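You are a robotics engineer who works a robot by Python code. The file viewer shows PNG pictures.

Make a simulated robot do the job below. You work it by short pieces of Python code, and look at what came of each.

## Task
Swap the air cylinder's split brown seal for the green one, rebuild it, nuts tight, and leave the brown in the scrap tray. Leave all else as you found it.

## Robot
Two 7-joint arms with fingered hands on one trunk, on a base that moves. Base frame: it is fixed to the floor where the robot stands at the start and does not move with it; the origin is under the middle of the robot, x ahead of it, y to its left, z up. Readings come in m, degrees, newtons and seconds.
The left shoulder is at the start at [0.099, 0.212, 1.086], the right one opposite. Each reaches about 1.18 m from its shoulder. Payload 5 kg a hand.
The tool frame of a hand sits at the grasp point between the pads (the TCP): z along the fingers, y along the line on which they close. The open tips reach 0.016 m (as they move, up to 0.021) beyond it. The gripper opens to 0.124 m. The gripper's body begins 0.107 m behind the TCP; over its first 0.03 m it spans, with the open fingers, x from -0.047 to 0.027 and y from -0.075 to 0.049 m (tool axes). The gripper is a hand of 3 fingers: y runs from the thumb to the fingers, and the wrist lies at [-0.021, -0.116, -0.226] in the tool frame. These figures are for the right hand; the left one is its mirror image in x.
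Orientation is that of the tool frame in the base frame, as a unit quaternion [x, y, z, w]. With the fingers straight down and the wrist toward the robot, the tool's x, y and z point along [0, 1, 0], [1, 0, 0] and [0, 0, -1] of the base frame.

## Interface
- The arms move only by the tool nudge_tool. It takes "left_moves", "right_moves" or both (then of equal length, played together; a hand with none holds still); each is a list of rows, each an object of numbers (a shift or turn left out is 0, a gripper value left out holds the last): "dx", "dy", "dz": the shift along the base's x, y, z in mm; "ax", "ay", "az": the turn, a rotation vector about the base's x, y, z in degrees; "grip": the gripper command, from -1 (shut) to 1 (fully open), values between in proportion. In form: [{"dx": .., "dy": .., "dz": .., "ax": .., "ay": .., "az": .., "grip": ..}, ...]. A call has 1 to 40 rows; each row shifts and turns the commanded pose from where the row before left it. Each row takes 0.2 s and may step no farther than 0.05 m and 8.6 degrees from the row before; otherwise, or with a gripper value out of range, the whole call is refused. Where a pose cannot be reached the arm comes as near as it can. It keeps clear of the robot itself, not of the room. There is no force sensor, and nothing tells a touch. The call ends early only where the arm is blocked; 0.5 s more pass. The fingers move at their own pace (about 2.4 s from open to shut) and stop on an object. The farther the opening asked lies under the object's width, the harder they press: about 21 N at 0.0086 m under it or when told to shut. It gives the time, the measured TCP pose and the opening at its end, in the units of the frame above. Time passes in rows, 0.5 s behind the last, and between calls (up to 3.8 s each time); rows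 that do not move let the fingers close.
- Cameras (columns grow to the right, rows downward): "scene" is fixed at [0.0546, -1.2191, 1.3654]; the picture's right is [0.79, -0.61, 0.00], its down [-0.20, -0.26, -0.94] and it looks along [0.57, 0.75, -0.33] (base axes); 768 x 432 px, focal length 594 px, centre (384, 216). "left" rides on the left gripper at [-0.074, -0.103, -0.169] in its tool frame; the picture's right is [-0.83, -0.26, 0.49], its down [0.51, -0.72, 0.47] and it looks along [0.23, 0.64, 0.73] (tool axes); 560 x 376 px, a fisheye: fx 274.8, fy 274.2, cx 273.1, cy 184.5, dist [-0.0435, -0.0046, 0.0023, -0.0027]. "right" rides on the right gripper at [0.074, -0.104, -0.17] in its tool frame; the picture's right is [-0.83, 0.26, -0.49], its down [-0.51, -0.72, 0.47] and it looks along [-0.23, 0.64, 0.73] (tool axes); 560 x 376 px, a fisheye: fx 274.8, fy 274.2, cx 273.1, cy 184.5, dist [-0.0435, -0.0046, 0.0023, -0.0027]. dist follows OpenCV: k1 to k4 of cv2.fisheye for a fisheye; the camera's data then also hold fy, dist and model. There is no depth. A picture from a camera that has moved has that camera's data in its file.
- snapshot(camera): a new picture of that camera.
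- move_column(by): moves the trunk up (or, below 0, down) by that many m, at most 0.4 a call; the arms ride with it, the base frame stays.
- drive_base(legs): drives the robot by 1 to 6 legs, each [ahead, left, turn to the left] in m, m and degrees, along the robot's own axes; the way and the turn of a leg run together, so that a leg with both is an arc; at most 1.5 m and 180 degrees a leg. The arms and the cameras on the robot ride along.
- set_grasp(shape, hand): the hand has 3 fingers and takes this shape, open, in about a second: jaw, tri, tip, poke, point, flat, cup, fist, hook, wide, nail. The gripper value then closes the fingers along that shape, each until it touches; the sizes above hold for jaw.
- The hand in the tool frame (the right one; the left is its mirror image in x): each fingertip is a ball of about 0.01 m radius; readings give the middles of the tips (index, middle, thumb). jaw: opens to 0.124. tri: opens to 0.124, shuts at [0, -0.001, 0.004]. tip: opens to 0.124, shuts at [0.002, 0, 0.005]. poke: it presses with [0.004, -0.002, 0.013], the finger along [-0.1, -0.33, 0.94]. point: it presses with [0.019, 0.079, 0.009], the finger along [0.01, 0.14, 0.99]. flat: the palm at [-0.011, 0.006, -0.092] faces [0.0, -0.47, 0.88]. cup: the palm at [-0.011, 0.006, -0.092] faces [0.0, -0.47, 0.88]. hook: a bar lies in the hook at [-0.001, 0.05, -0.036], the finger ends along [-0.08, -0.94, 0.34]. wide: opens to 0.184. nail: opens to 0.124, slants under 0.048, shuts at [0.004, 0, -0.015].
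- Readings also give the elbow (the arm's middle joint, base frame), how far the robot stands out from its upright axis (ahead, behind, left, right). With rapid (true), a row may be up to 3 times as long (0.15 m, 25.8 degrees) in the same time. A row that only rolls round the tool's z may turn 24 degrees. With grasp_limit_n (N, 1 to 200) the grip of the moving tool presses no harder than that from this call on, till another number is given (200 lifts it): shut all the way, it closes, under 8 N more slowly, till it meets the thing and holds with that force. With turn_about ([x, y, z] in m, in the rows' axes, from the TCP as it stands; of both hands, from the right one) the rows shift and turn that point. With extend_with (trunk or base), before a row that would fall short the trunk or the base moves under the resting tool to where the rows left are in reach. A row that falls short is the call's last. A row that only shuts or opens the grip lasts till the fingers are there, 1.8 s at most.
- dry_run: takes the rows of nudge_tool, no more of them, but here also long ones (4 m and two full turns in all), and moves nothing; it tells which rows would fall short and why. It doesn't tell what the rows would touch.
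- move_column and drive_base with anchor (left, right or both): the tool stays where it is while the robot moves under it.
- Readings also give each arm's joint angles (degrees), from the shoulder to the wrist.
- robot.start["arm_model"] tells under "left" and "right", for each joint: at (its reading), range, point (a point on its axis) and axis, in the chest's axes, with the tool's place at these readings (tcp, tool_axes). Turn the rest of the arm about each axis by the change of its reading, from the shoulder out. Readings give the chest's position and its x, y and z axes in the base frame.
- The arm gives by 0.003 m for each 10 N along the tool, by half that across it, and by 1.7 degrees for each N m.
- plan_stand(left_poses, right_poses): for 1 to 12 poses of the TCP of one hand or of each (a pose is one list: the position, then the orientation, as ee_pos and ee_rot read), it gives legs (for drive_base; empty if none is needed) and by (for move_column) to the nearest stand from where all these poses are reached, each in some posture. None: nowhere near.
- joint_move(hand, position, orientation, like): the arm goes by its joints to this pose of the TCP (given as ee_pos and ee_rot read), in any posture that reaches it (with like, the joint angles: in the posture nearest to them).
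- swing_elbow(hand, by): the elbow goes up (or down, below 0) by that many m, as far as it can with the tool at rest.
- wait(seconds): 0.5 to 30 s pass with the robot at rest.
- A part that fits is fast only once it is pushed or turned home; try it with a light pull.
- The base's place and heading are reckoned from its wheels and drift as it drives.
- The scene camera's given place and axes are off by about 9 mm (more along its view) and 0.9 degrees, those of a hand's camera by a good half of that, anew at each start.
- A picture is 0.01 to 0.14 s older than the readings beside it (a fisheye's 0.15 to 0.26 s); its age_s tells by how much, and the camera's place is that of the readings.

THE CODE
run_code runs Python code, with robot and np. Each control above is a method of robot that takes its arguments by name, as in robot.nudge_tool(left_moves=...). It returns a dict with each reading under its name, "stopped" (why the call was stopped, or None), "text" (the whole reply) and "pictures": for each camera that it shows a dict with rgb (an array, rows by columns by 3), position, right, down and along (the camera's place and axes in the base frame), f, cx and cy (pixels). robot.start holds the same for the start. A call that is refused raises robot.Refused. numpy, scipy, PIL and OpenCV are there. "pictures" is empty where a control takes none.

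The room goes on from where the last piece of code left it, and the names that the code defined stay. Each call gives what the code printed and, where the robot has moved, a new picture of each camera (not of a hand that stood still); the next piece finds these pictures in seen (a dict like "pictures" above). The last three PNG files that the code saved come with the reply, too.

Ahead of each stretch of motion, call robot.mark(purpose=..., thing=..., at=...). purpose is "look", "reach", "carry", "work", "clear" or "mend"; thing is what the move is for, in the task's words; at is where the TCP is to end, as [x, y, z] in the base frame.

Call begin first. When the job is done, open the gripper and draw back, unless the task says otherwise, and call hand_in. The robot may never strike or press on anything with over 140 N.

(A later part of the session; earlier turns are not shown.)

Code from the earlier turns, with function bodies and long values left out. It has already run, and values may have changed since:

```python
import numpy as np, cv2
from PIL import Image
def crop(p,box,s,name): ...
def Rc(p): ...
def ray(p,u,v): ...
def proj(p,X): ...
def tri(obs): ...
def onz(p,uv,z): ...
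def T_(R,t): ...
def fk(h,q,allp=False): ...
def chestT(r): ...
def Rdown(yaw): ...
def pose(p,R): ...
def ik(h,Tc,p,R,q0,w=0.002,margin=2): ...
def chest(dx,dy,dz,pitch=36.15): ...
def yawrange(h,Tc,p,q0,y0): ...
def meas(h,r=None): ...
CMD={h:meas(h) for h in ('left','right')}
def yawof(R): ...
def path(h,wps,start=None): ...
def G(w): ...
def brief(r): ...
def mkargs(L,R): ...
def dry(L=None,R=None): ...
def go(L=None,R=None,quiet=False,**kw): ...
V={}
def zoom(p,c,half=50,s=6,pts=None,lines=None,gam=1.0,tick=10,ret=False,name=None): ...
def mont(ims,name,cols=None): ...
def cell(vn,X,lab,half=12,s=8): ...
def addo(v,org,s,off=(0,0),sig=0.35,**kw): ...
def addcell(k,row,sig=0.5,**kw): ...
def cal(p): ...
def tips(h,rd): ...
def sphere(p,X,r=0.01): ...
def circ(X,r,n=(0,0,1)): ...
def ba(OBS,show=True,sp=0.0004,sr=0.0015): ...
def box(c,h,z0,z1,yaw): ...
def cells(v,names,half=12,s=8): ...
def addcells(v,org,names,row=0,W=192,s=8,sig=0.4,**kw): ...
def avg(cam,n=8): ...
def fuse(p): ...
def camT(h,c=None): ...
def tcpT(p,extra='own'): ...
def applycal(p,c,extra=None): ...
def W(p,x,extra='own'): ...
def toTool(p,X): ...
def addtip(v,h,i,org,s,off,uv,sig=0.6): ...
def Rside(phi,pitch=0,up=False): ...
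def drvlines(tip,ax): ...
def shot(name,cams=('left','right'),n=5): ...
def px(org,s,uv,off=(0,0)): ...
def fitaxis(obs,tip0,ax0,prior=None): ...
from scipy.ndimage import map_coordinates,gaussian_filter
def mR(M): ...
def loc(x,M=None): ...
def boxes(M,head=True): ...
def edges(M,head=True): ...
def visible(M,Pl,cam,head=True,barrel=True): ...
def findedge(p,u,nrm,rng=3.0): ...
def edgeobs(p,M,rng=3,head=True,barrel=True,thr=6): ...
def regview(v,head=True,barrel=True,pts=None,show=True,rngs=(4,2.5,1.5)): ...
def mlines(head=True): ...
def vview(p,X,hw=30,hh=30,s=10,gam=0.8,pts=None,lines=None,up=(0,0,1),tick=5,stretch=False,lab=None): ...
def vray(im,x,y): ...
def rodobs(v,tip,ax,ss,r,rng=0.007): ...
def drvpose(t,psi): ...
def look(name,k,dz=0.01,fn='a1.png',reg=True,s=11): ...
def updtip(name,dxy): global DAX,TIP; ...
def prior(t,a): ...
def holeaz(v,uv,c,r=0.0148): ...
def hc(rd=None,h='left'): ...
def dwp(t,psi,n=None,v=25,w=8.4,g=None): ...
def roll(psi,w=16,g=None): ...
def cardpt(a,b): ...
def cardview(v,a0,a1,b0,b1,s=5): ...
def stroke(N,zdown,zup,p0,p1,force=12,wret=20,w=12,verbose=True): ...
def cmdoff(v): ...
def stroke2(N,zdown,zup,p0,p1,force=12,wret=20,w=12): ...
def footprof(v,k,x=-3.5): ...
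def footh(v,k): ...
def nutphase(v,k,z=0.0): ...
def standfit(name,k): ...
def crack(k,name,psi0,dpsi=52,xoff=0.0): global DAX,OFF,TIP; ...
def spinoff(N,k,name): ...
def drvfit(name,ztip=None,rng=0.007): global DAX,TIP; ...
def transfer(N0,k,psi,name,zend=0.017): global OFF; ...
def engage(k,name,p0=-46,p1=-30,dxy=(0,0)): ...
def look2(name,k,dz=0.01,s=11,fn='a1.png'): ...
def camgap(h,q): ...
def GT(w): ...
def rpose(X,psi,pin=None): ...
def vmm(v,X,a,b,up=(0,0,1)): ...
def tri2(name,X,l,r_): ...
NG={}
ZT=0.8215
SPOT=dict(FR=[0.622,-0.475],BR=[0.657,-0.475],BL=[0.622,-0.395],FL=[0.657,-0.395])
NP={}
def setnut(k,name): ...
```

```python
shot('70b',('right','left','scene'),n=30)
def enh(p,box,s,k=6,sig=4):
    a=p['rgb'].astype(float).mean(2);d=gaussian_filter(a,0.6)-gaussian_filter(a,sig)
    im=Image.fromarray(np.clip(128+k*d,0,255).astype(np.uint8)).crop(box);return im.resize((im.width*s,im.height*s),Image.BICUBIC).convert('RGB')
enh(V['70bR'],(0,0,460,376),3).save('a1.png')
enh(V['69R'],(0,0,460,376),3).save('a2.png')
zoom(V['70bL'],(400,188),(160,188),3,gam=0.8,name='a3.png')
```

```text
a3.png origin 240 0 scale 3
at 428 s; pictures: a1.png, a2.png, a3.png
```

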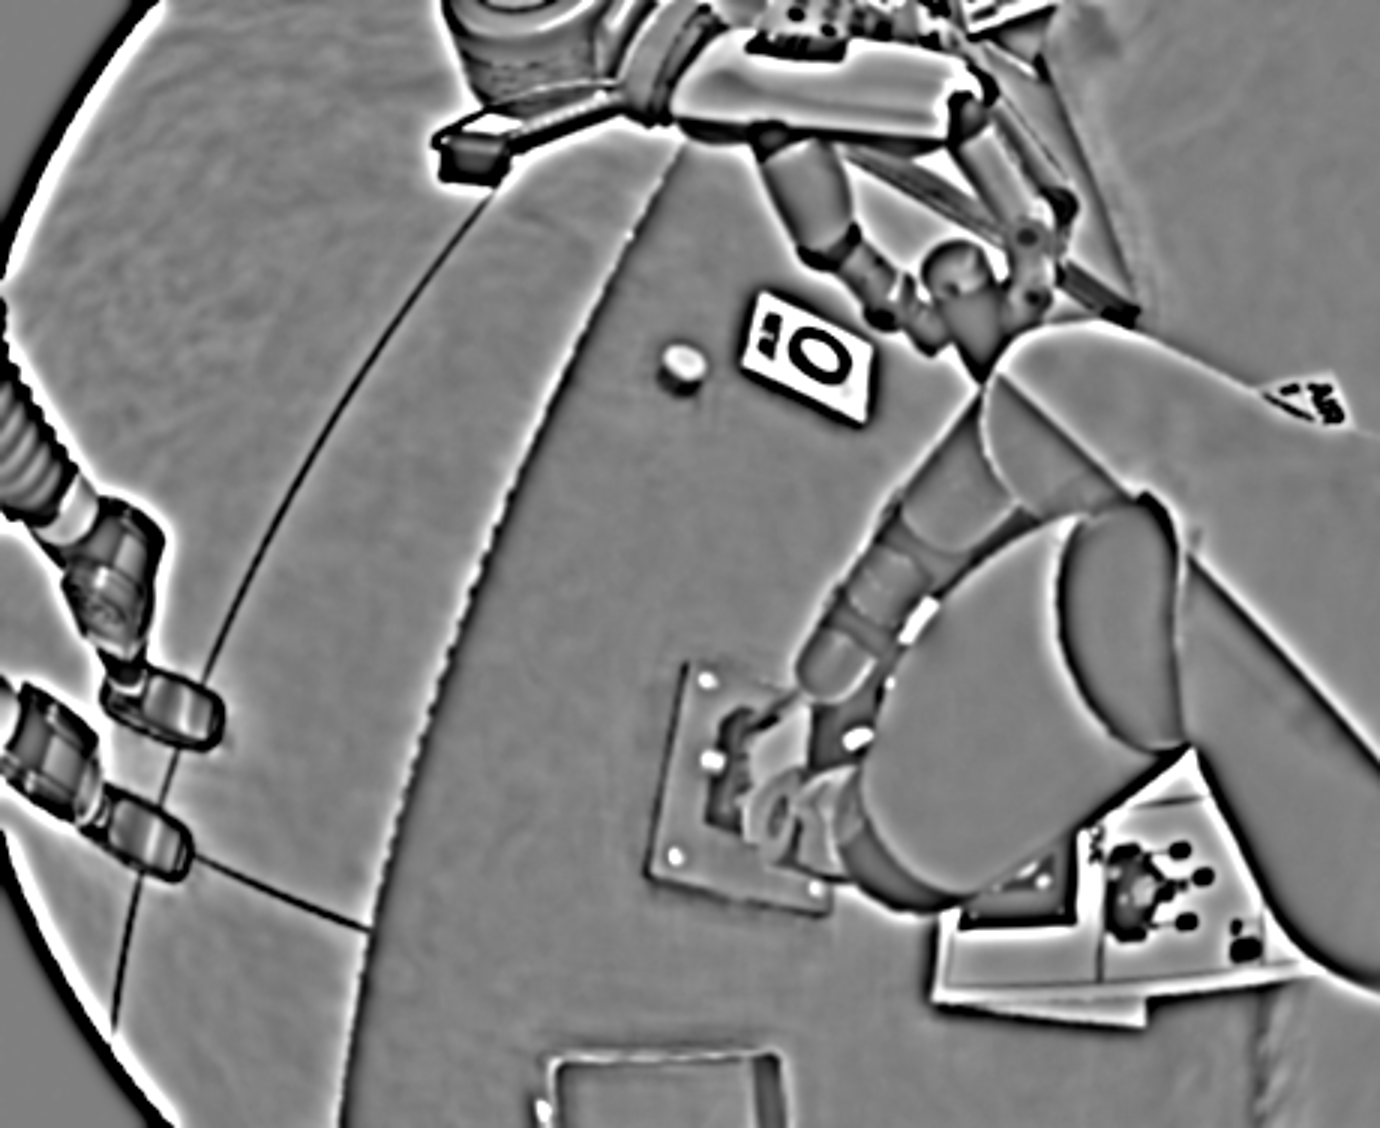

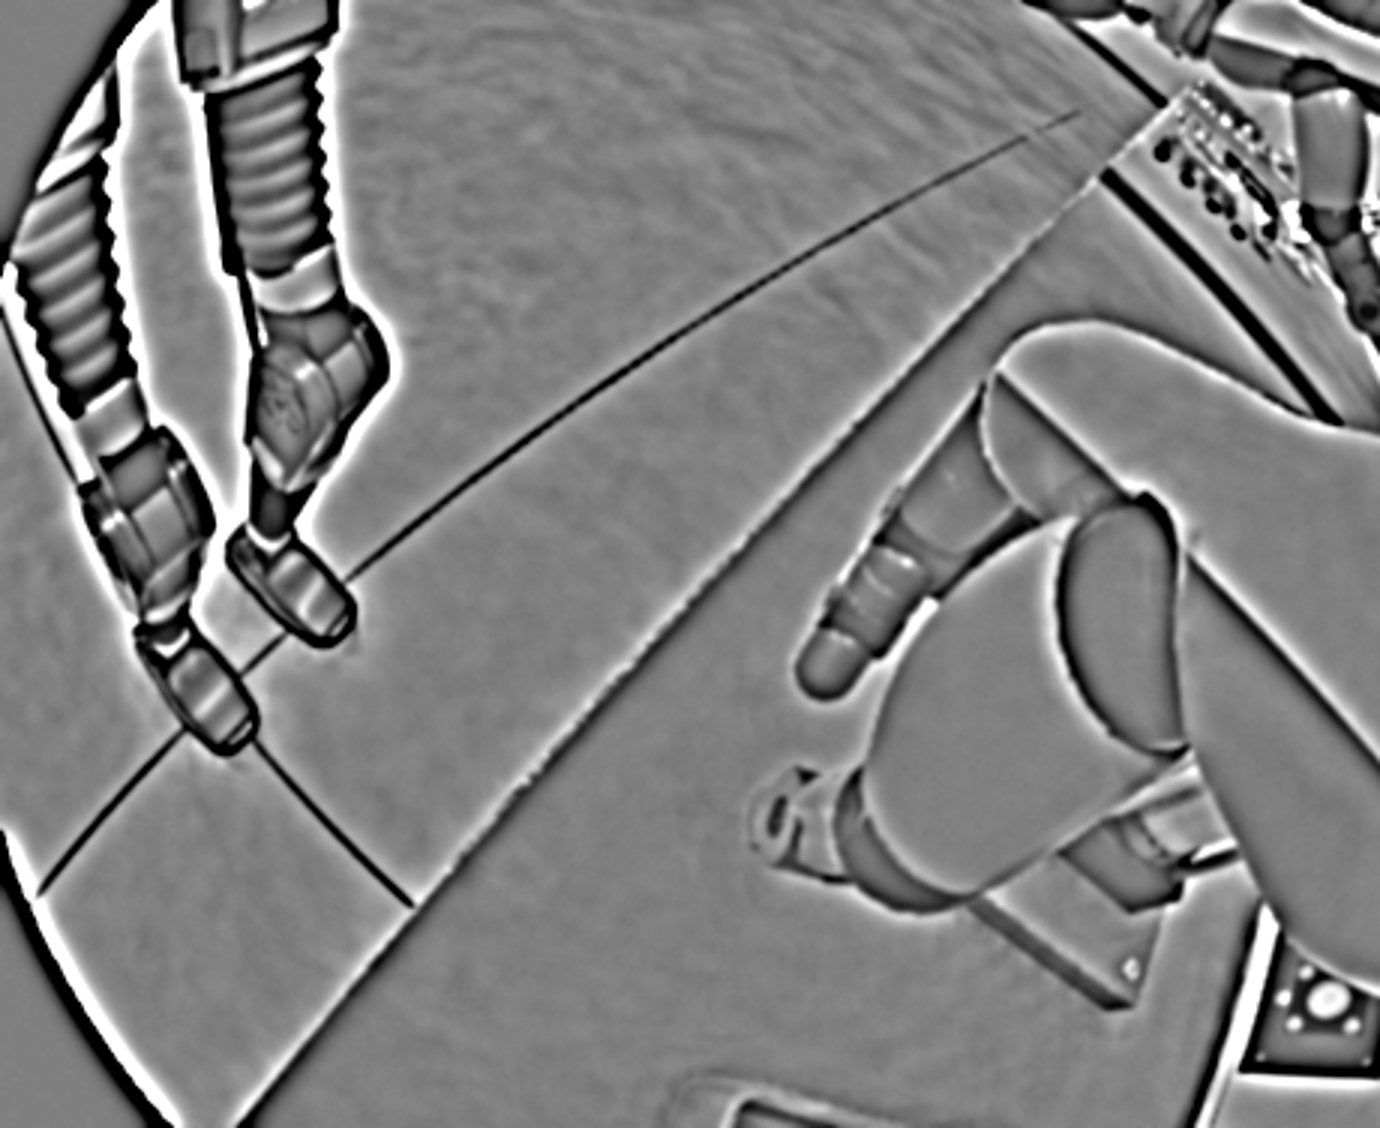

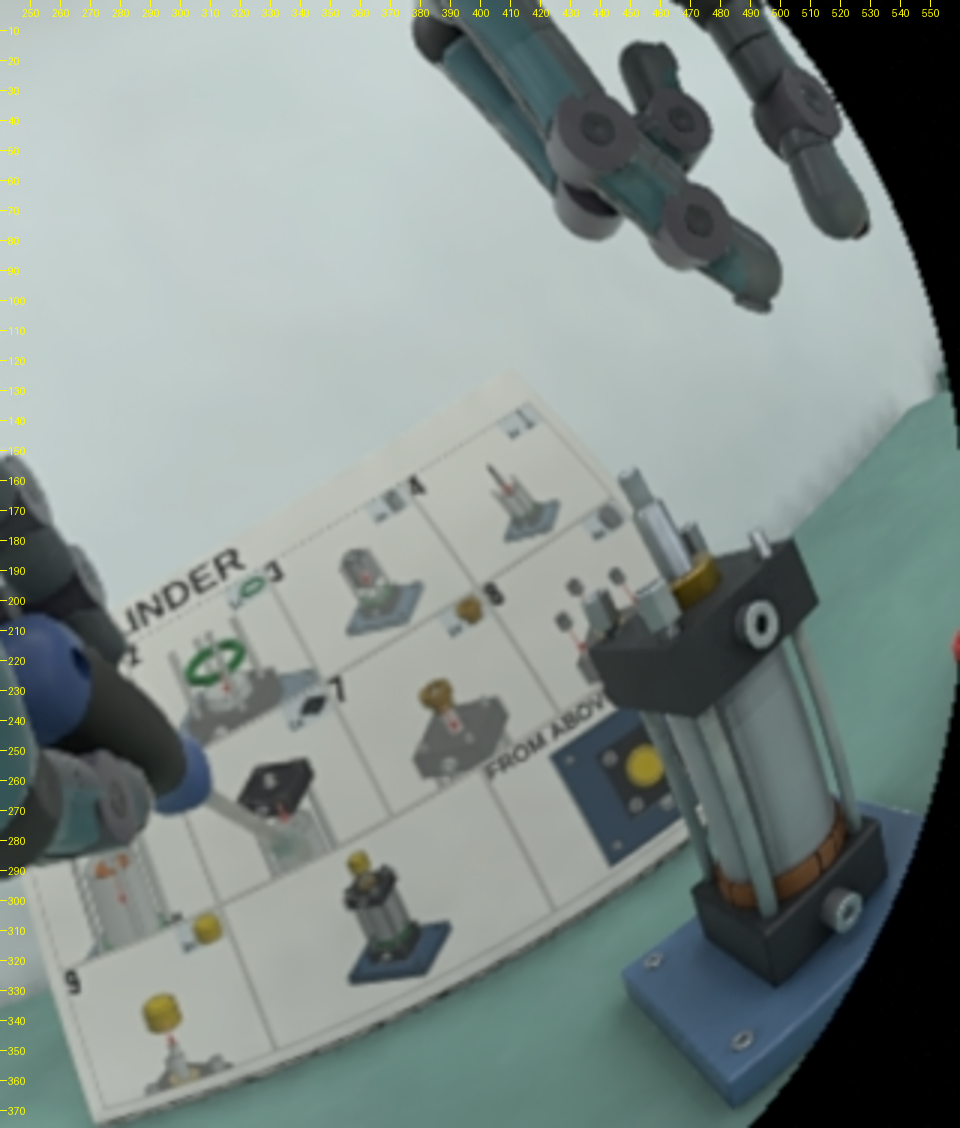

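```python
import inspect
shot('71',('left','right','scene'))
for k,nm in (('71L','a1.png'),('71R','a2.png'),('71S','a3.png')):
    im=Image.fromarray(V[k]['rgb']); s=3 if k!='71S' else 2
    im.resize((im.width*s,im.height*s),Image.BICUBIC).save(nm)
```

```text
(p, c, half=50, s=6, pts=None, lines=None, gam=1.0, tick=10, ret=False, name=None)
at 428 s; pictures: a1.png, a2.png, a3.png
```

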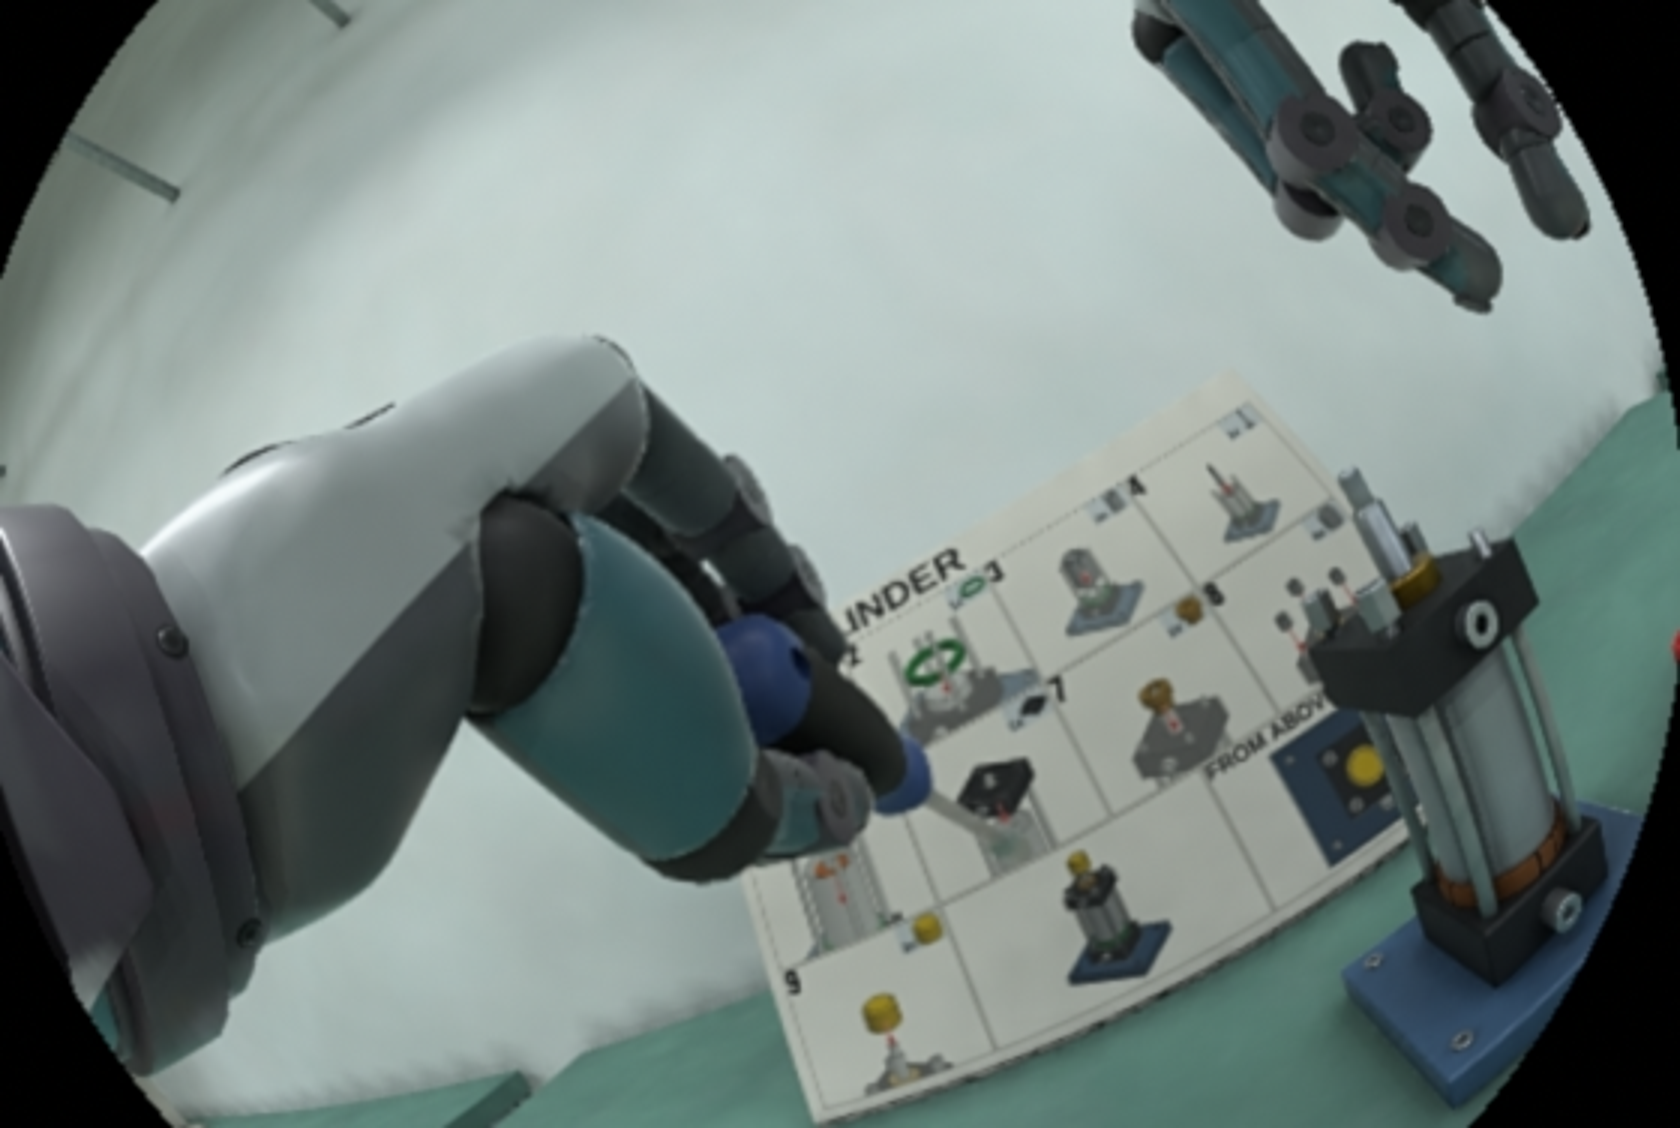

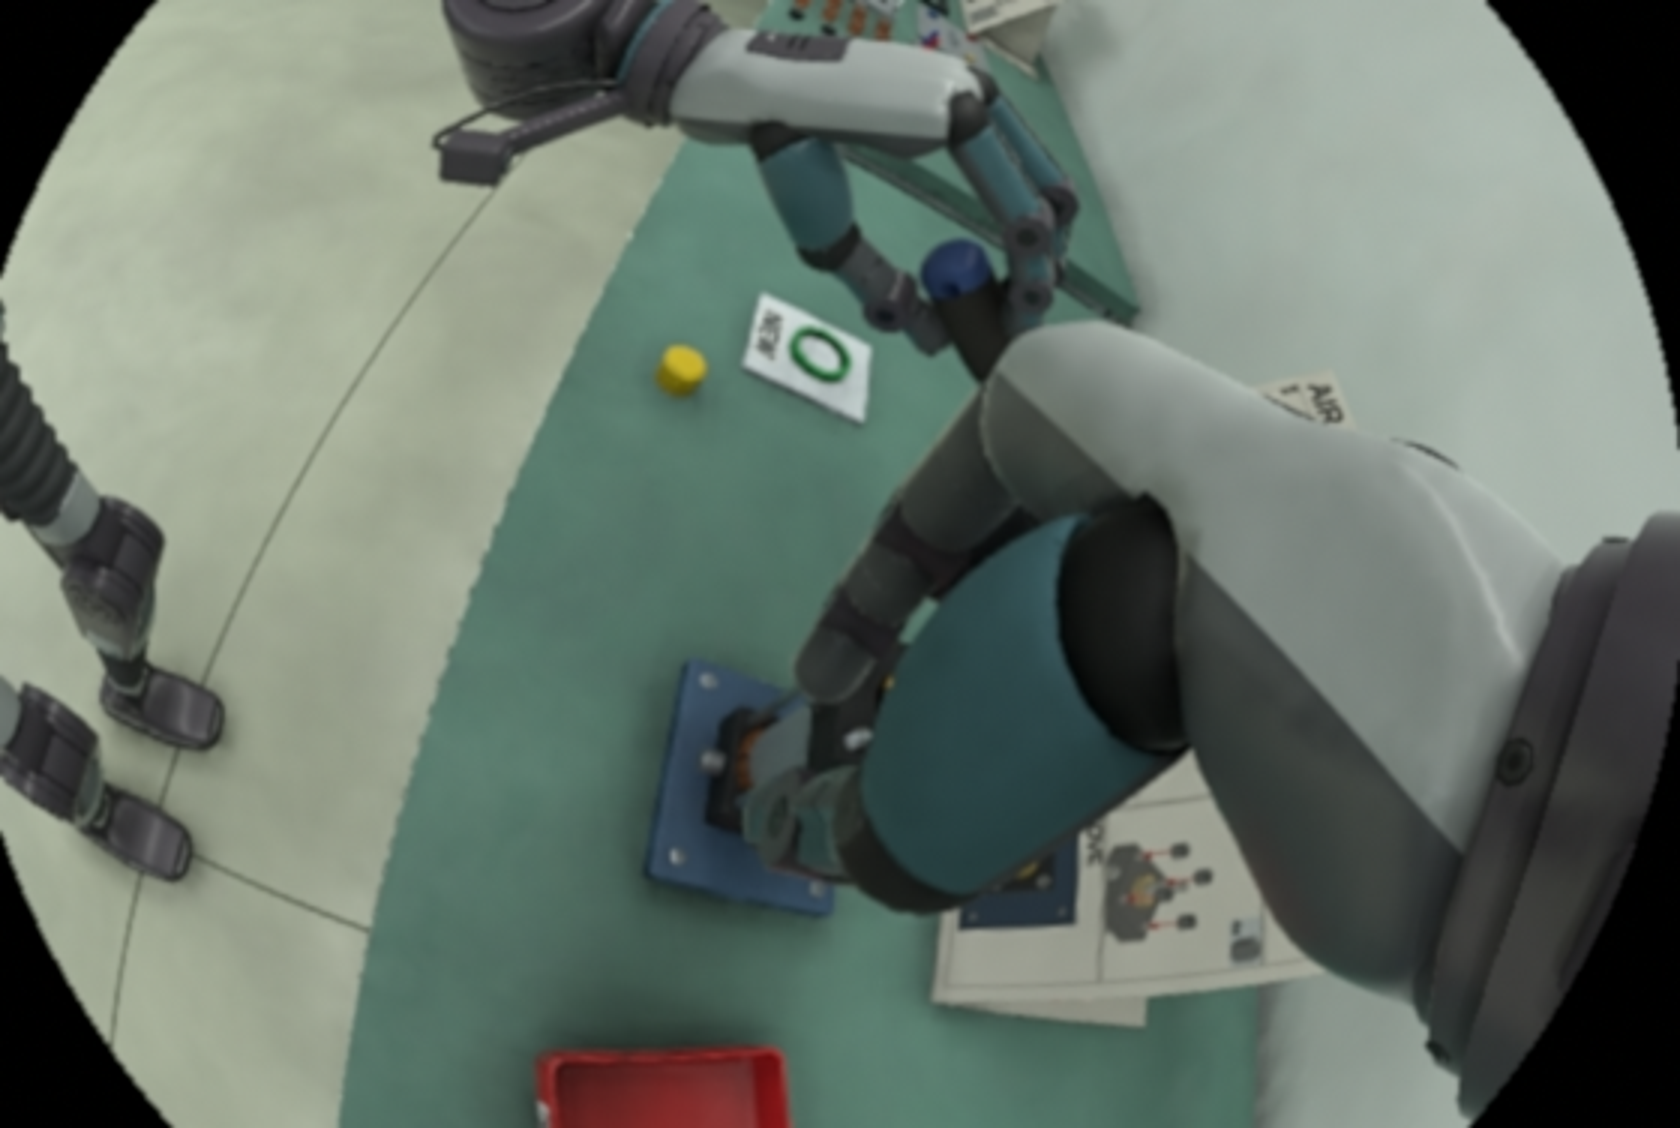

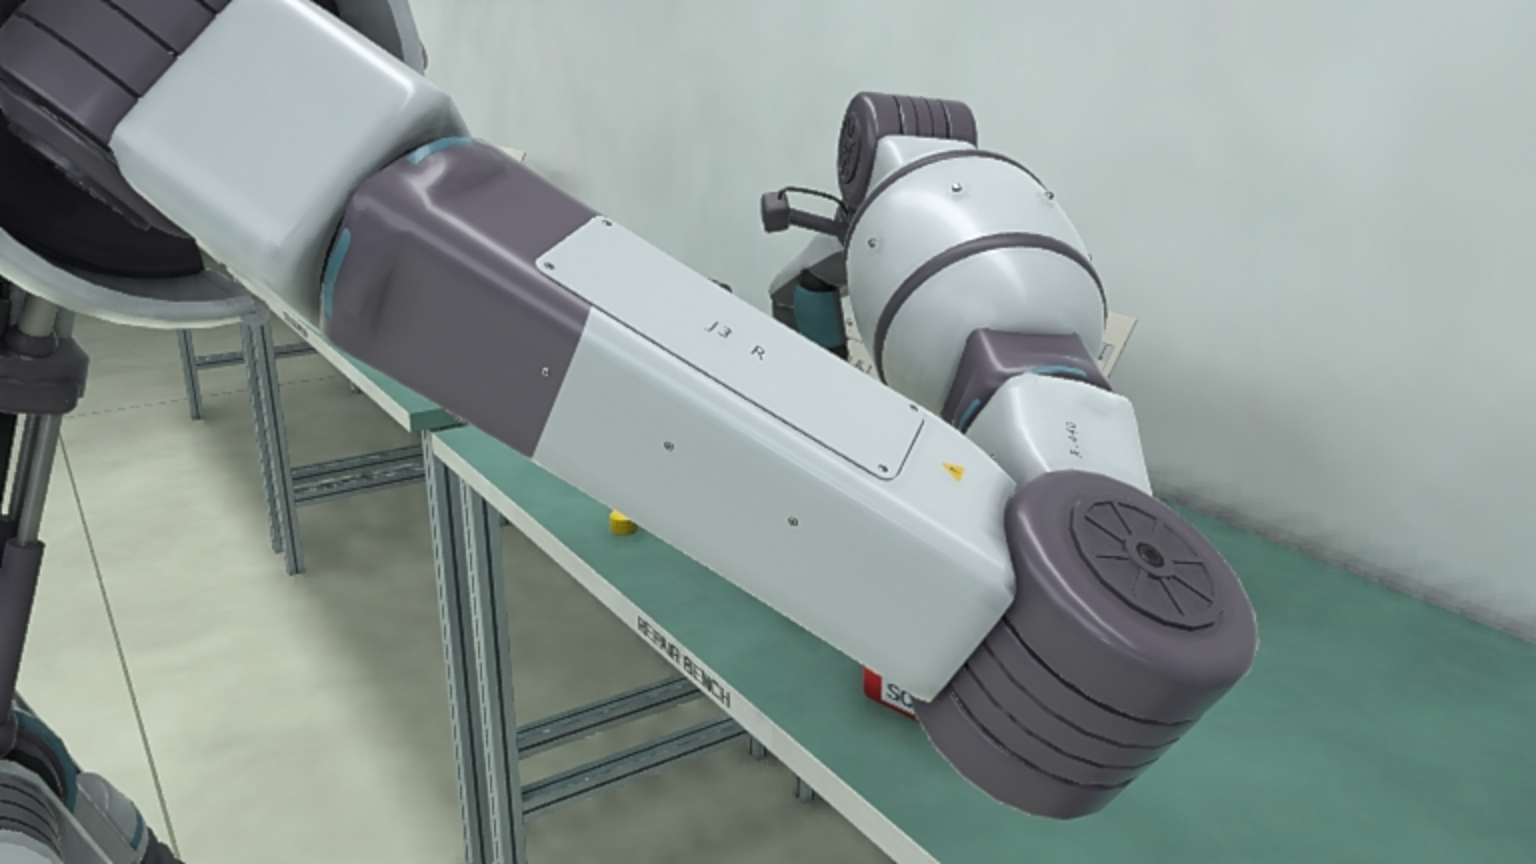

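```python
print([k for k in V if k.endswith('S')])
print([k for k in V if k.endswith('R')])
p=cal(V['71R'])
print(onz(p,(210,78),ZT+0.005), onz(p,(210,78),0.005))
ims=[zoom(V['71R'],(210,78),30,8),zoom(V['70R'],(210,78),30,8),zoom(V['71R'],(185,360),30,8)]
X=onz(p,(210,78),ZT+0.005)
for k in ['69R','68R']:
    if k in V:
        u=proj(cal(V[k]),X);print(k,u);ims.append(zoom(V[k],u,30,8))
mont(ims,'a1.png',3)
```

```text
['0S', '1S', '11S', '12S', '13S', '20S', '21S', '25S', '26S', '27S', '44S', '48S', '54S', '55S', '57S', '61S', '62S', '69S', '70S', '70bS', '71S']
['0R', '1R', '2R', '3R', '4R', '5R', '6R', '7R', '8R', '9R', '10R', '11R', '12R', '13R', '14R', '15R', '16R', '17R', '18R', '19R', '20R', '21R', '27R', '28R', '29R', '30R', '31R', '32R', '33aR', '34R', '35R', '36R', '37R', '38R', '39R', '40R', '41R', '42R', '43R', '45R', '46R', '47R', '48R', '49R', '50R', '51R', '52R', '53R', '56R', '57R', '58R', '59R', '60R', '63R', '64R', '65R', '66R', '67R', '68R', '69R', '70R', '70bR', '71R']
[ 0.6345 -0.0049  0.8265] [0.7486 1.1226 0.005 ]
69R [354.631  87.637]
68R [281.1005  99.2026]
at 428 s; pictures: a1.png
```

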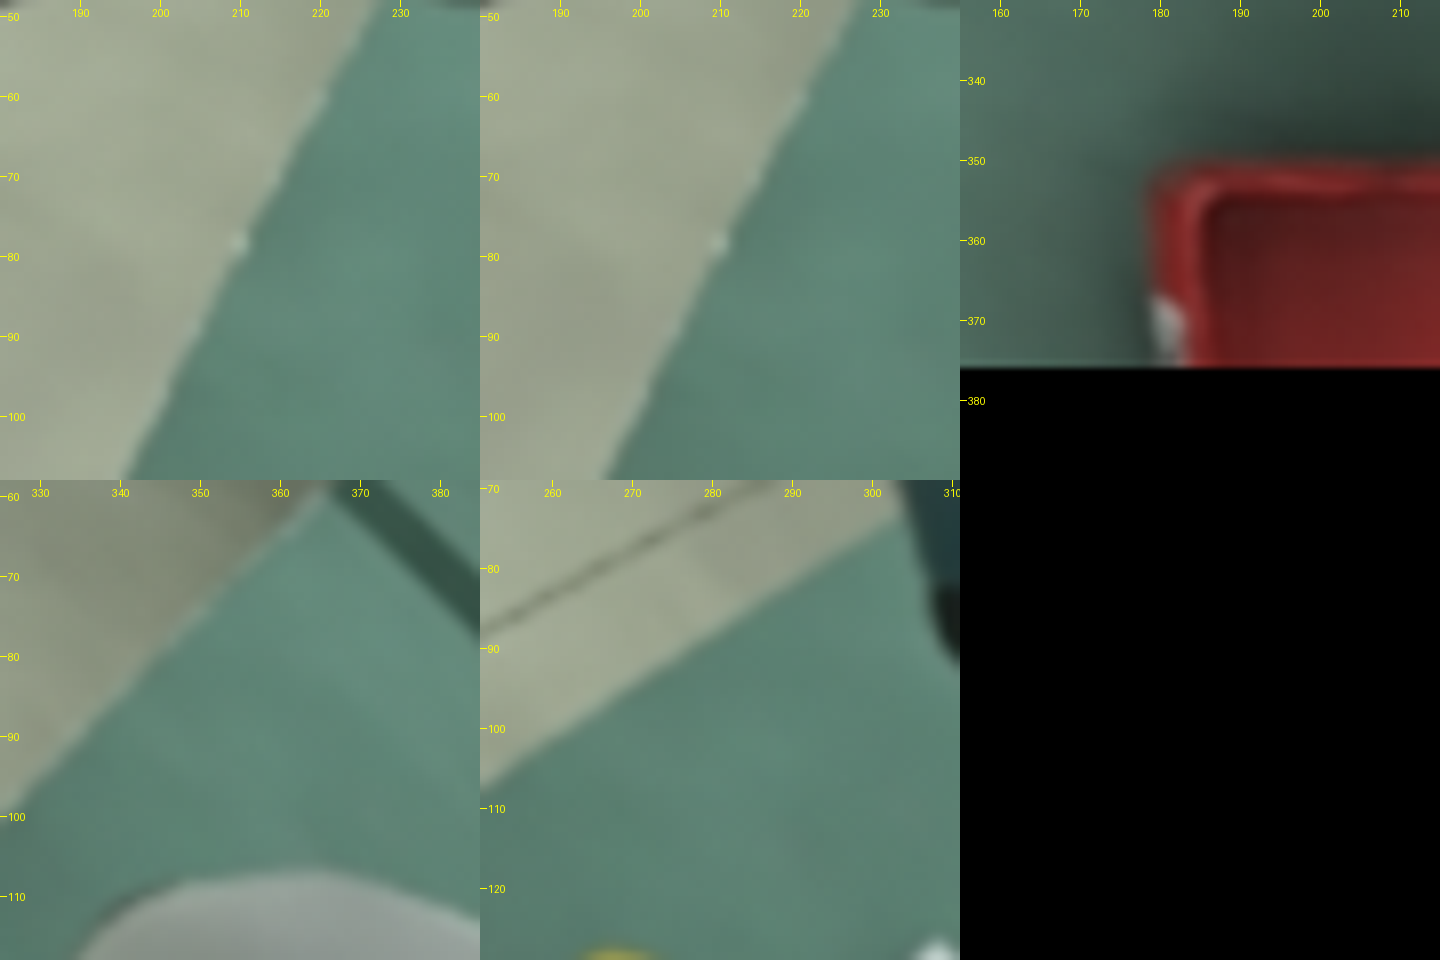

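```python
def diffim(a,b,k=6):
    A=V[a]['rgb'].astype(np.float32);B=V[b]['rgb'].astype(np.float32)
    d=A-B; d=d-cv2.GaussianBlur(d,(0,0),6)
    return Image.fromarray((128+k*d).clip(0,255).astype(np.uint8))
diffim('71S','62S').resize((1536,864),Image.BICUBIC).save('a1.png')
diffim('69S','57S').resize((1536,864),Image.BICUBIC).save('a2.png')
Image.fromarray(V['69S']['rgb']).resize((1536,864),Image.BICUBIC).save('a3.png')
```

```text
at 428 s; pictures: a1.png, a2.png, a3.png
```

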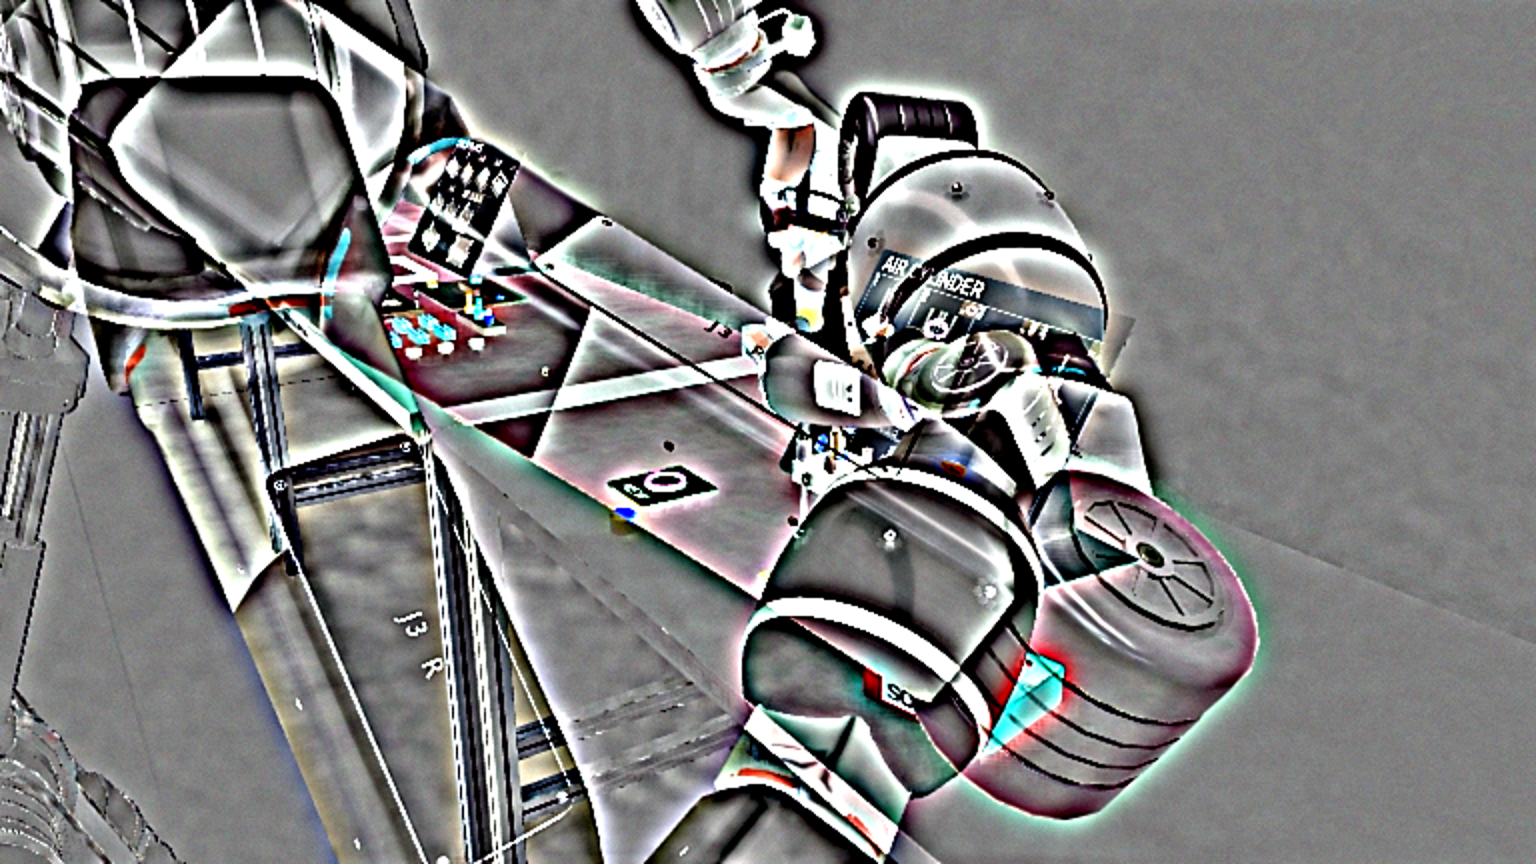

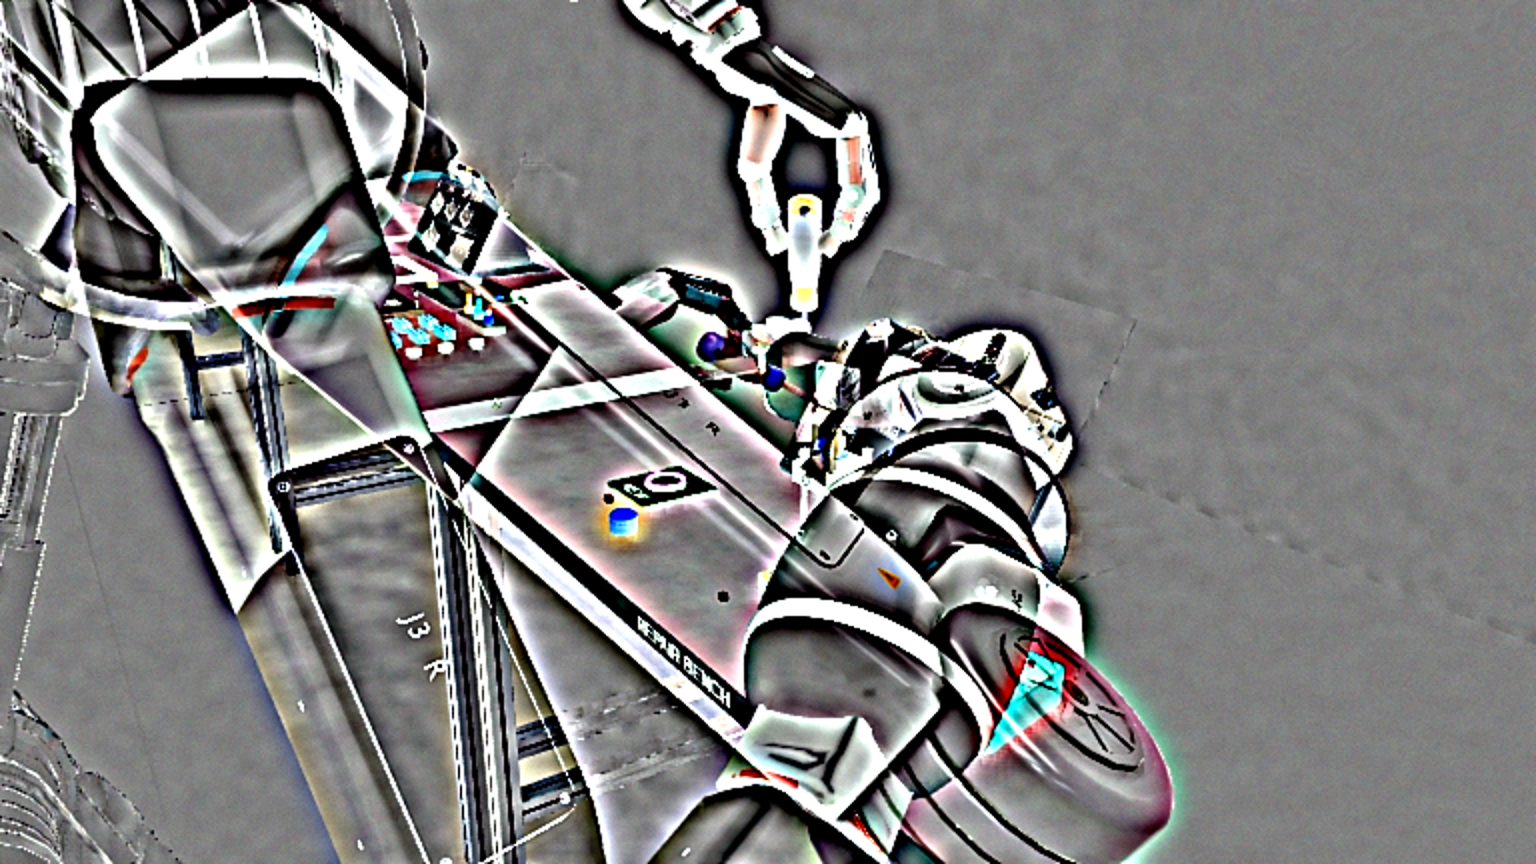

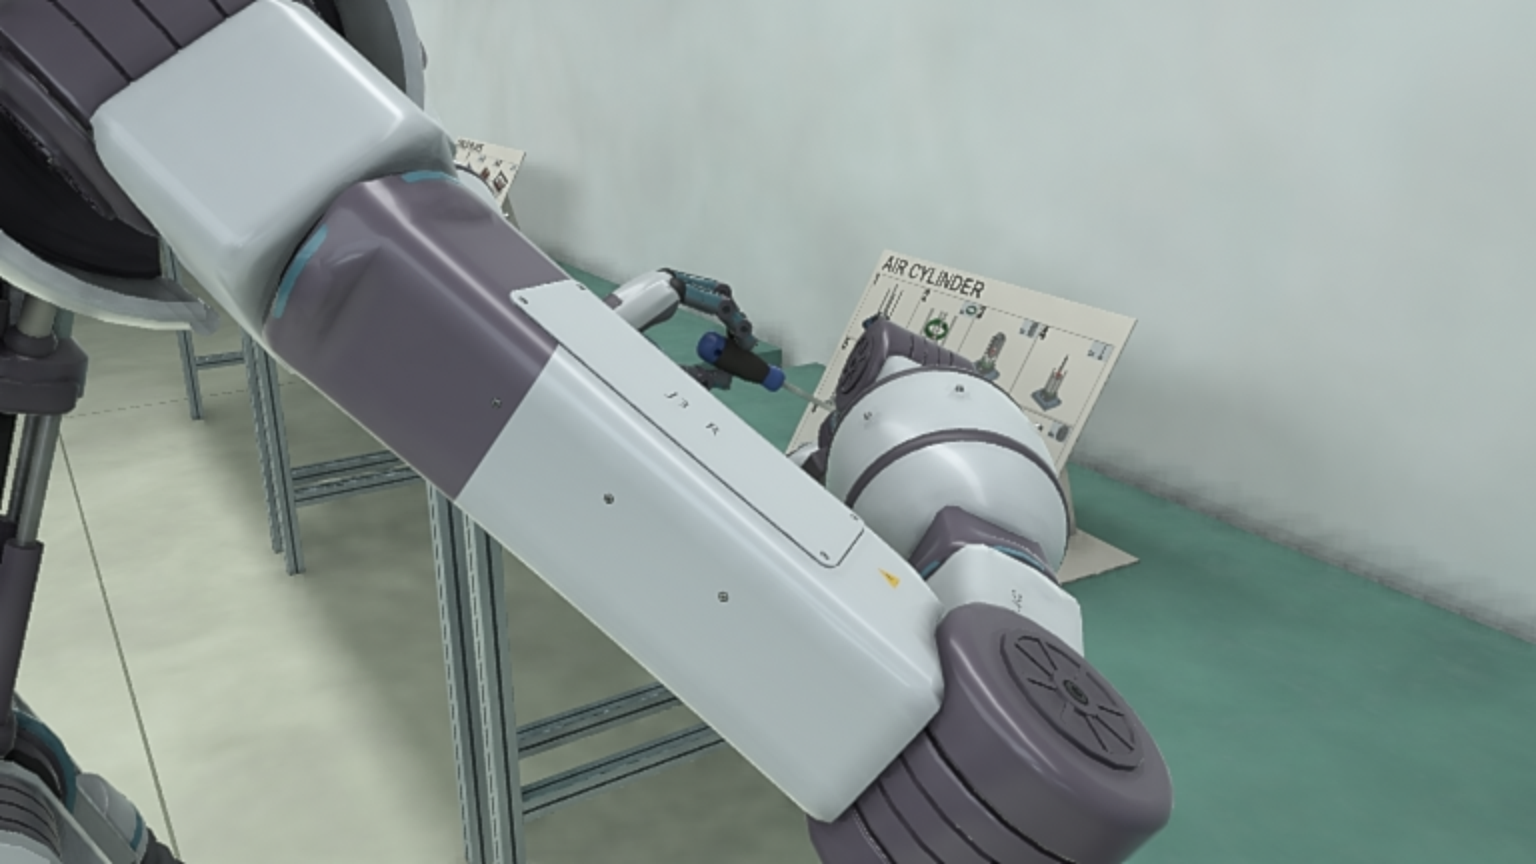

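```python
def big(k,s=3,gam=1.0):
    a=V[k]['rgb'].astype(np.float32)/255
    im=Image.fromarray((255*a**gam).astype(np.uint8));return im.resize((im.width*s,im.height*s),Image.BICUBIC)
big('69R').save('a1.png');big('68R').save('a2.png');big('69L' if '69L' in V else '68L').save('a3.png')
print([k for k in V if k.endswith('L')][-8:])
for k in ['67R','68R','69R','70R']: print(k,V[k]['cmd']['right'][0],V[k]['read']['right_grip_width'],V[k]['read']['clock'])
```

```text
['65L', '66L', '67L', '68L', '69L', '70L', '70bL', '71L']
67R [ 0.7276 -0.4309  0.9822] 0.0048 420.1
68R [ 0.7276 -0.4309  0.9922] 0.0047 421.1
69R [ 0.622  -0.475   0.8684] 0.0234 426.2
70R [ 0.68 -0.46  1.04] 0.0234 428.0
at 428 s; pictures: a1.png, a2.png, a3.png
```

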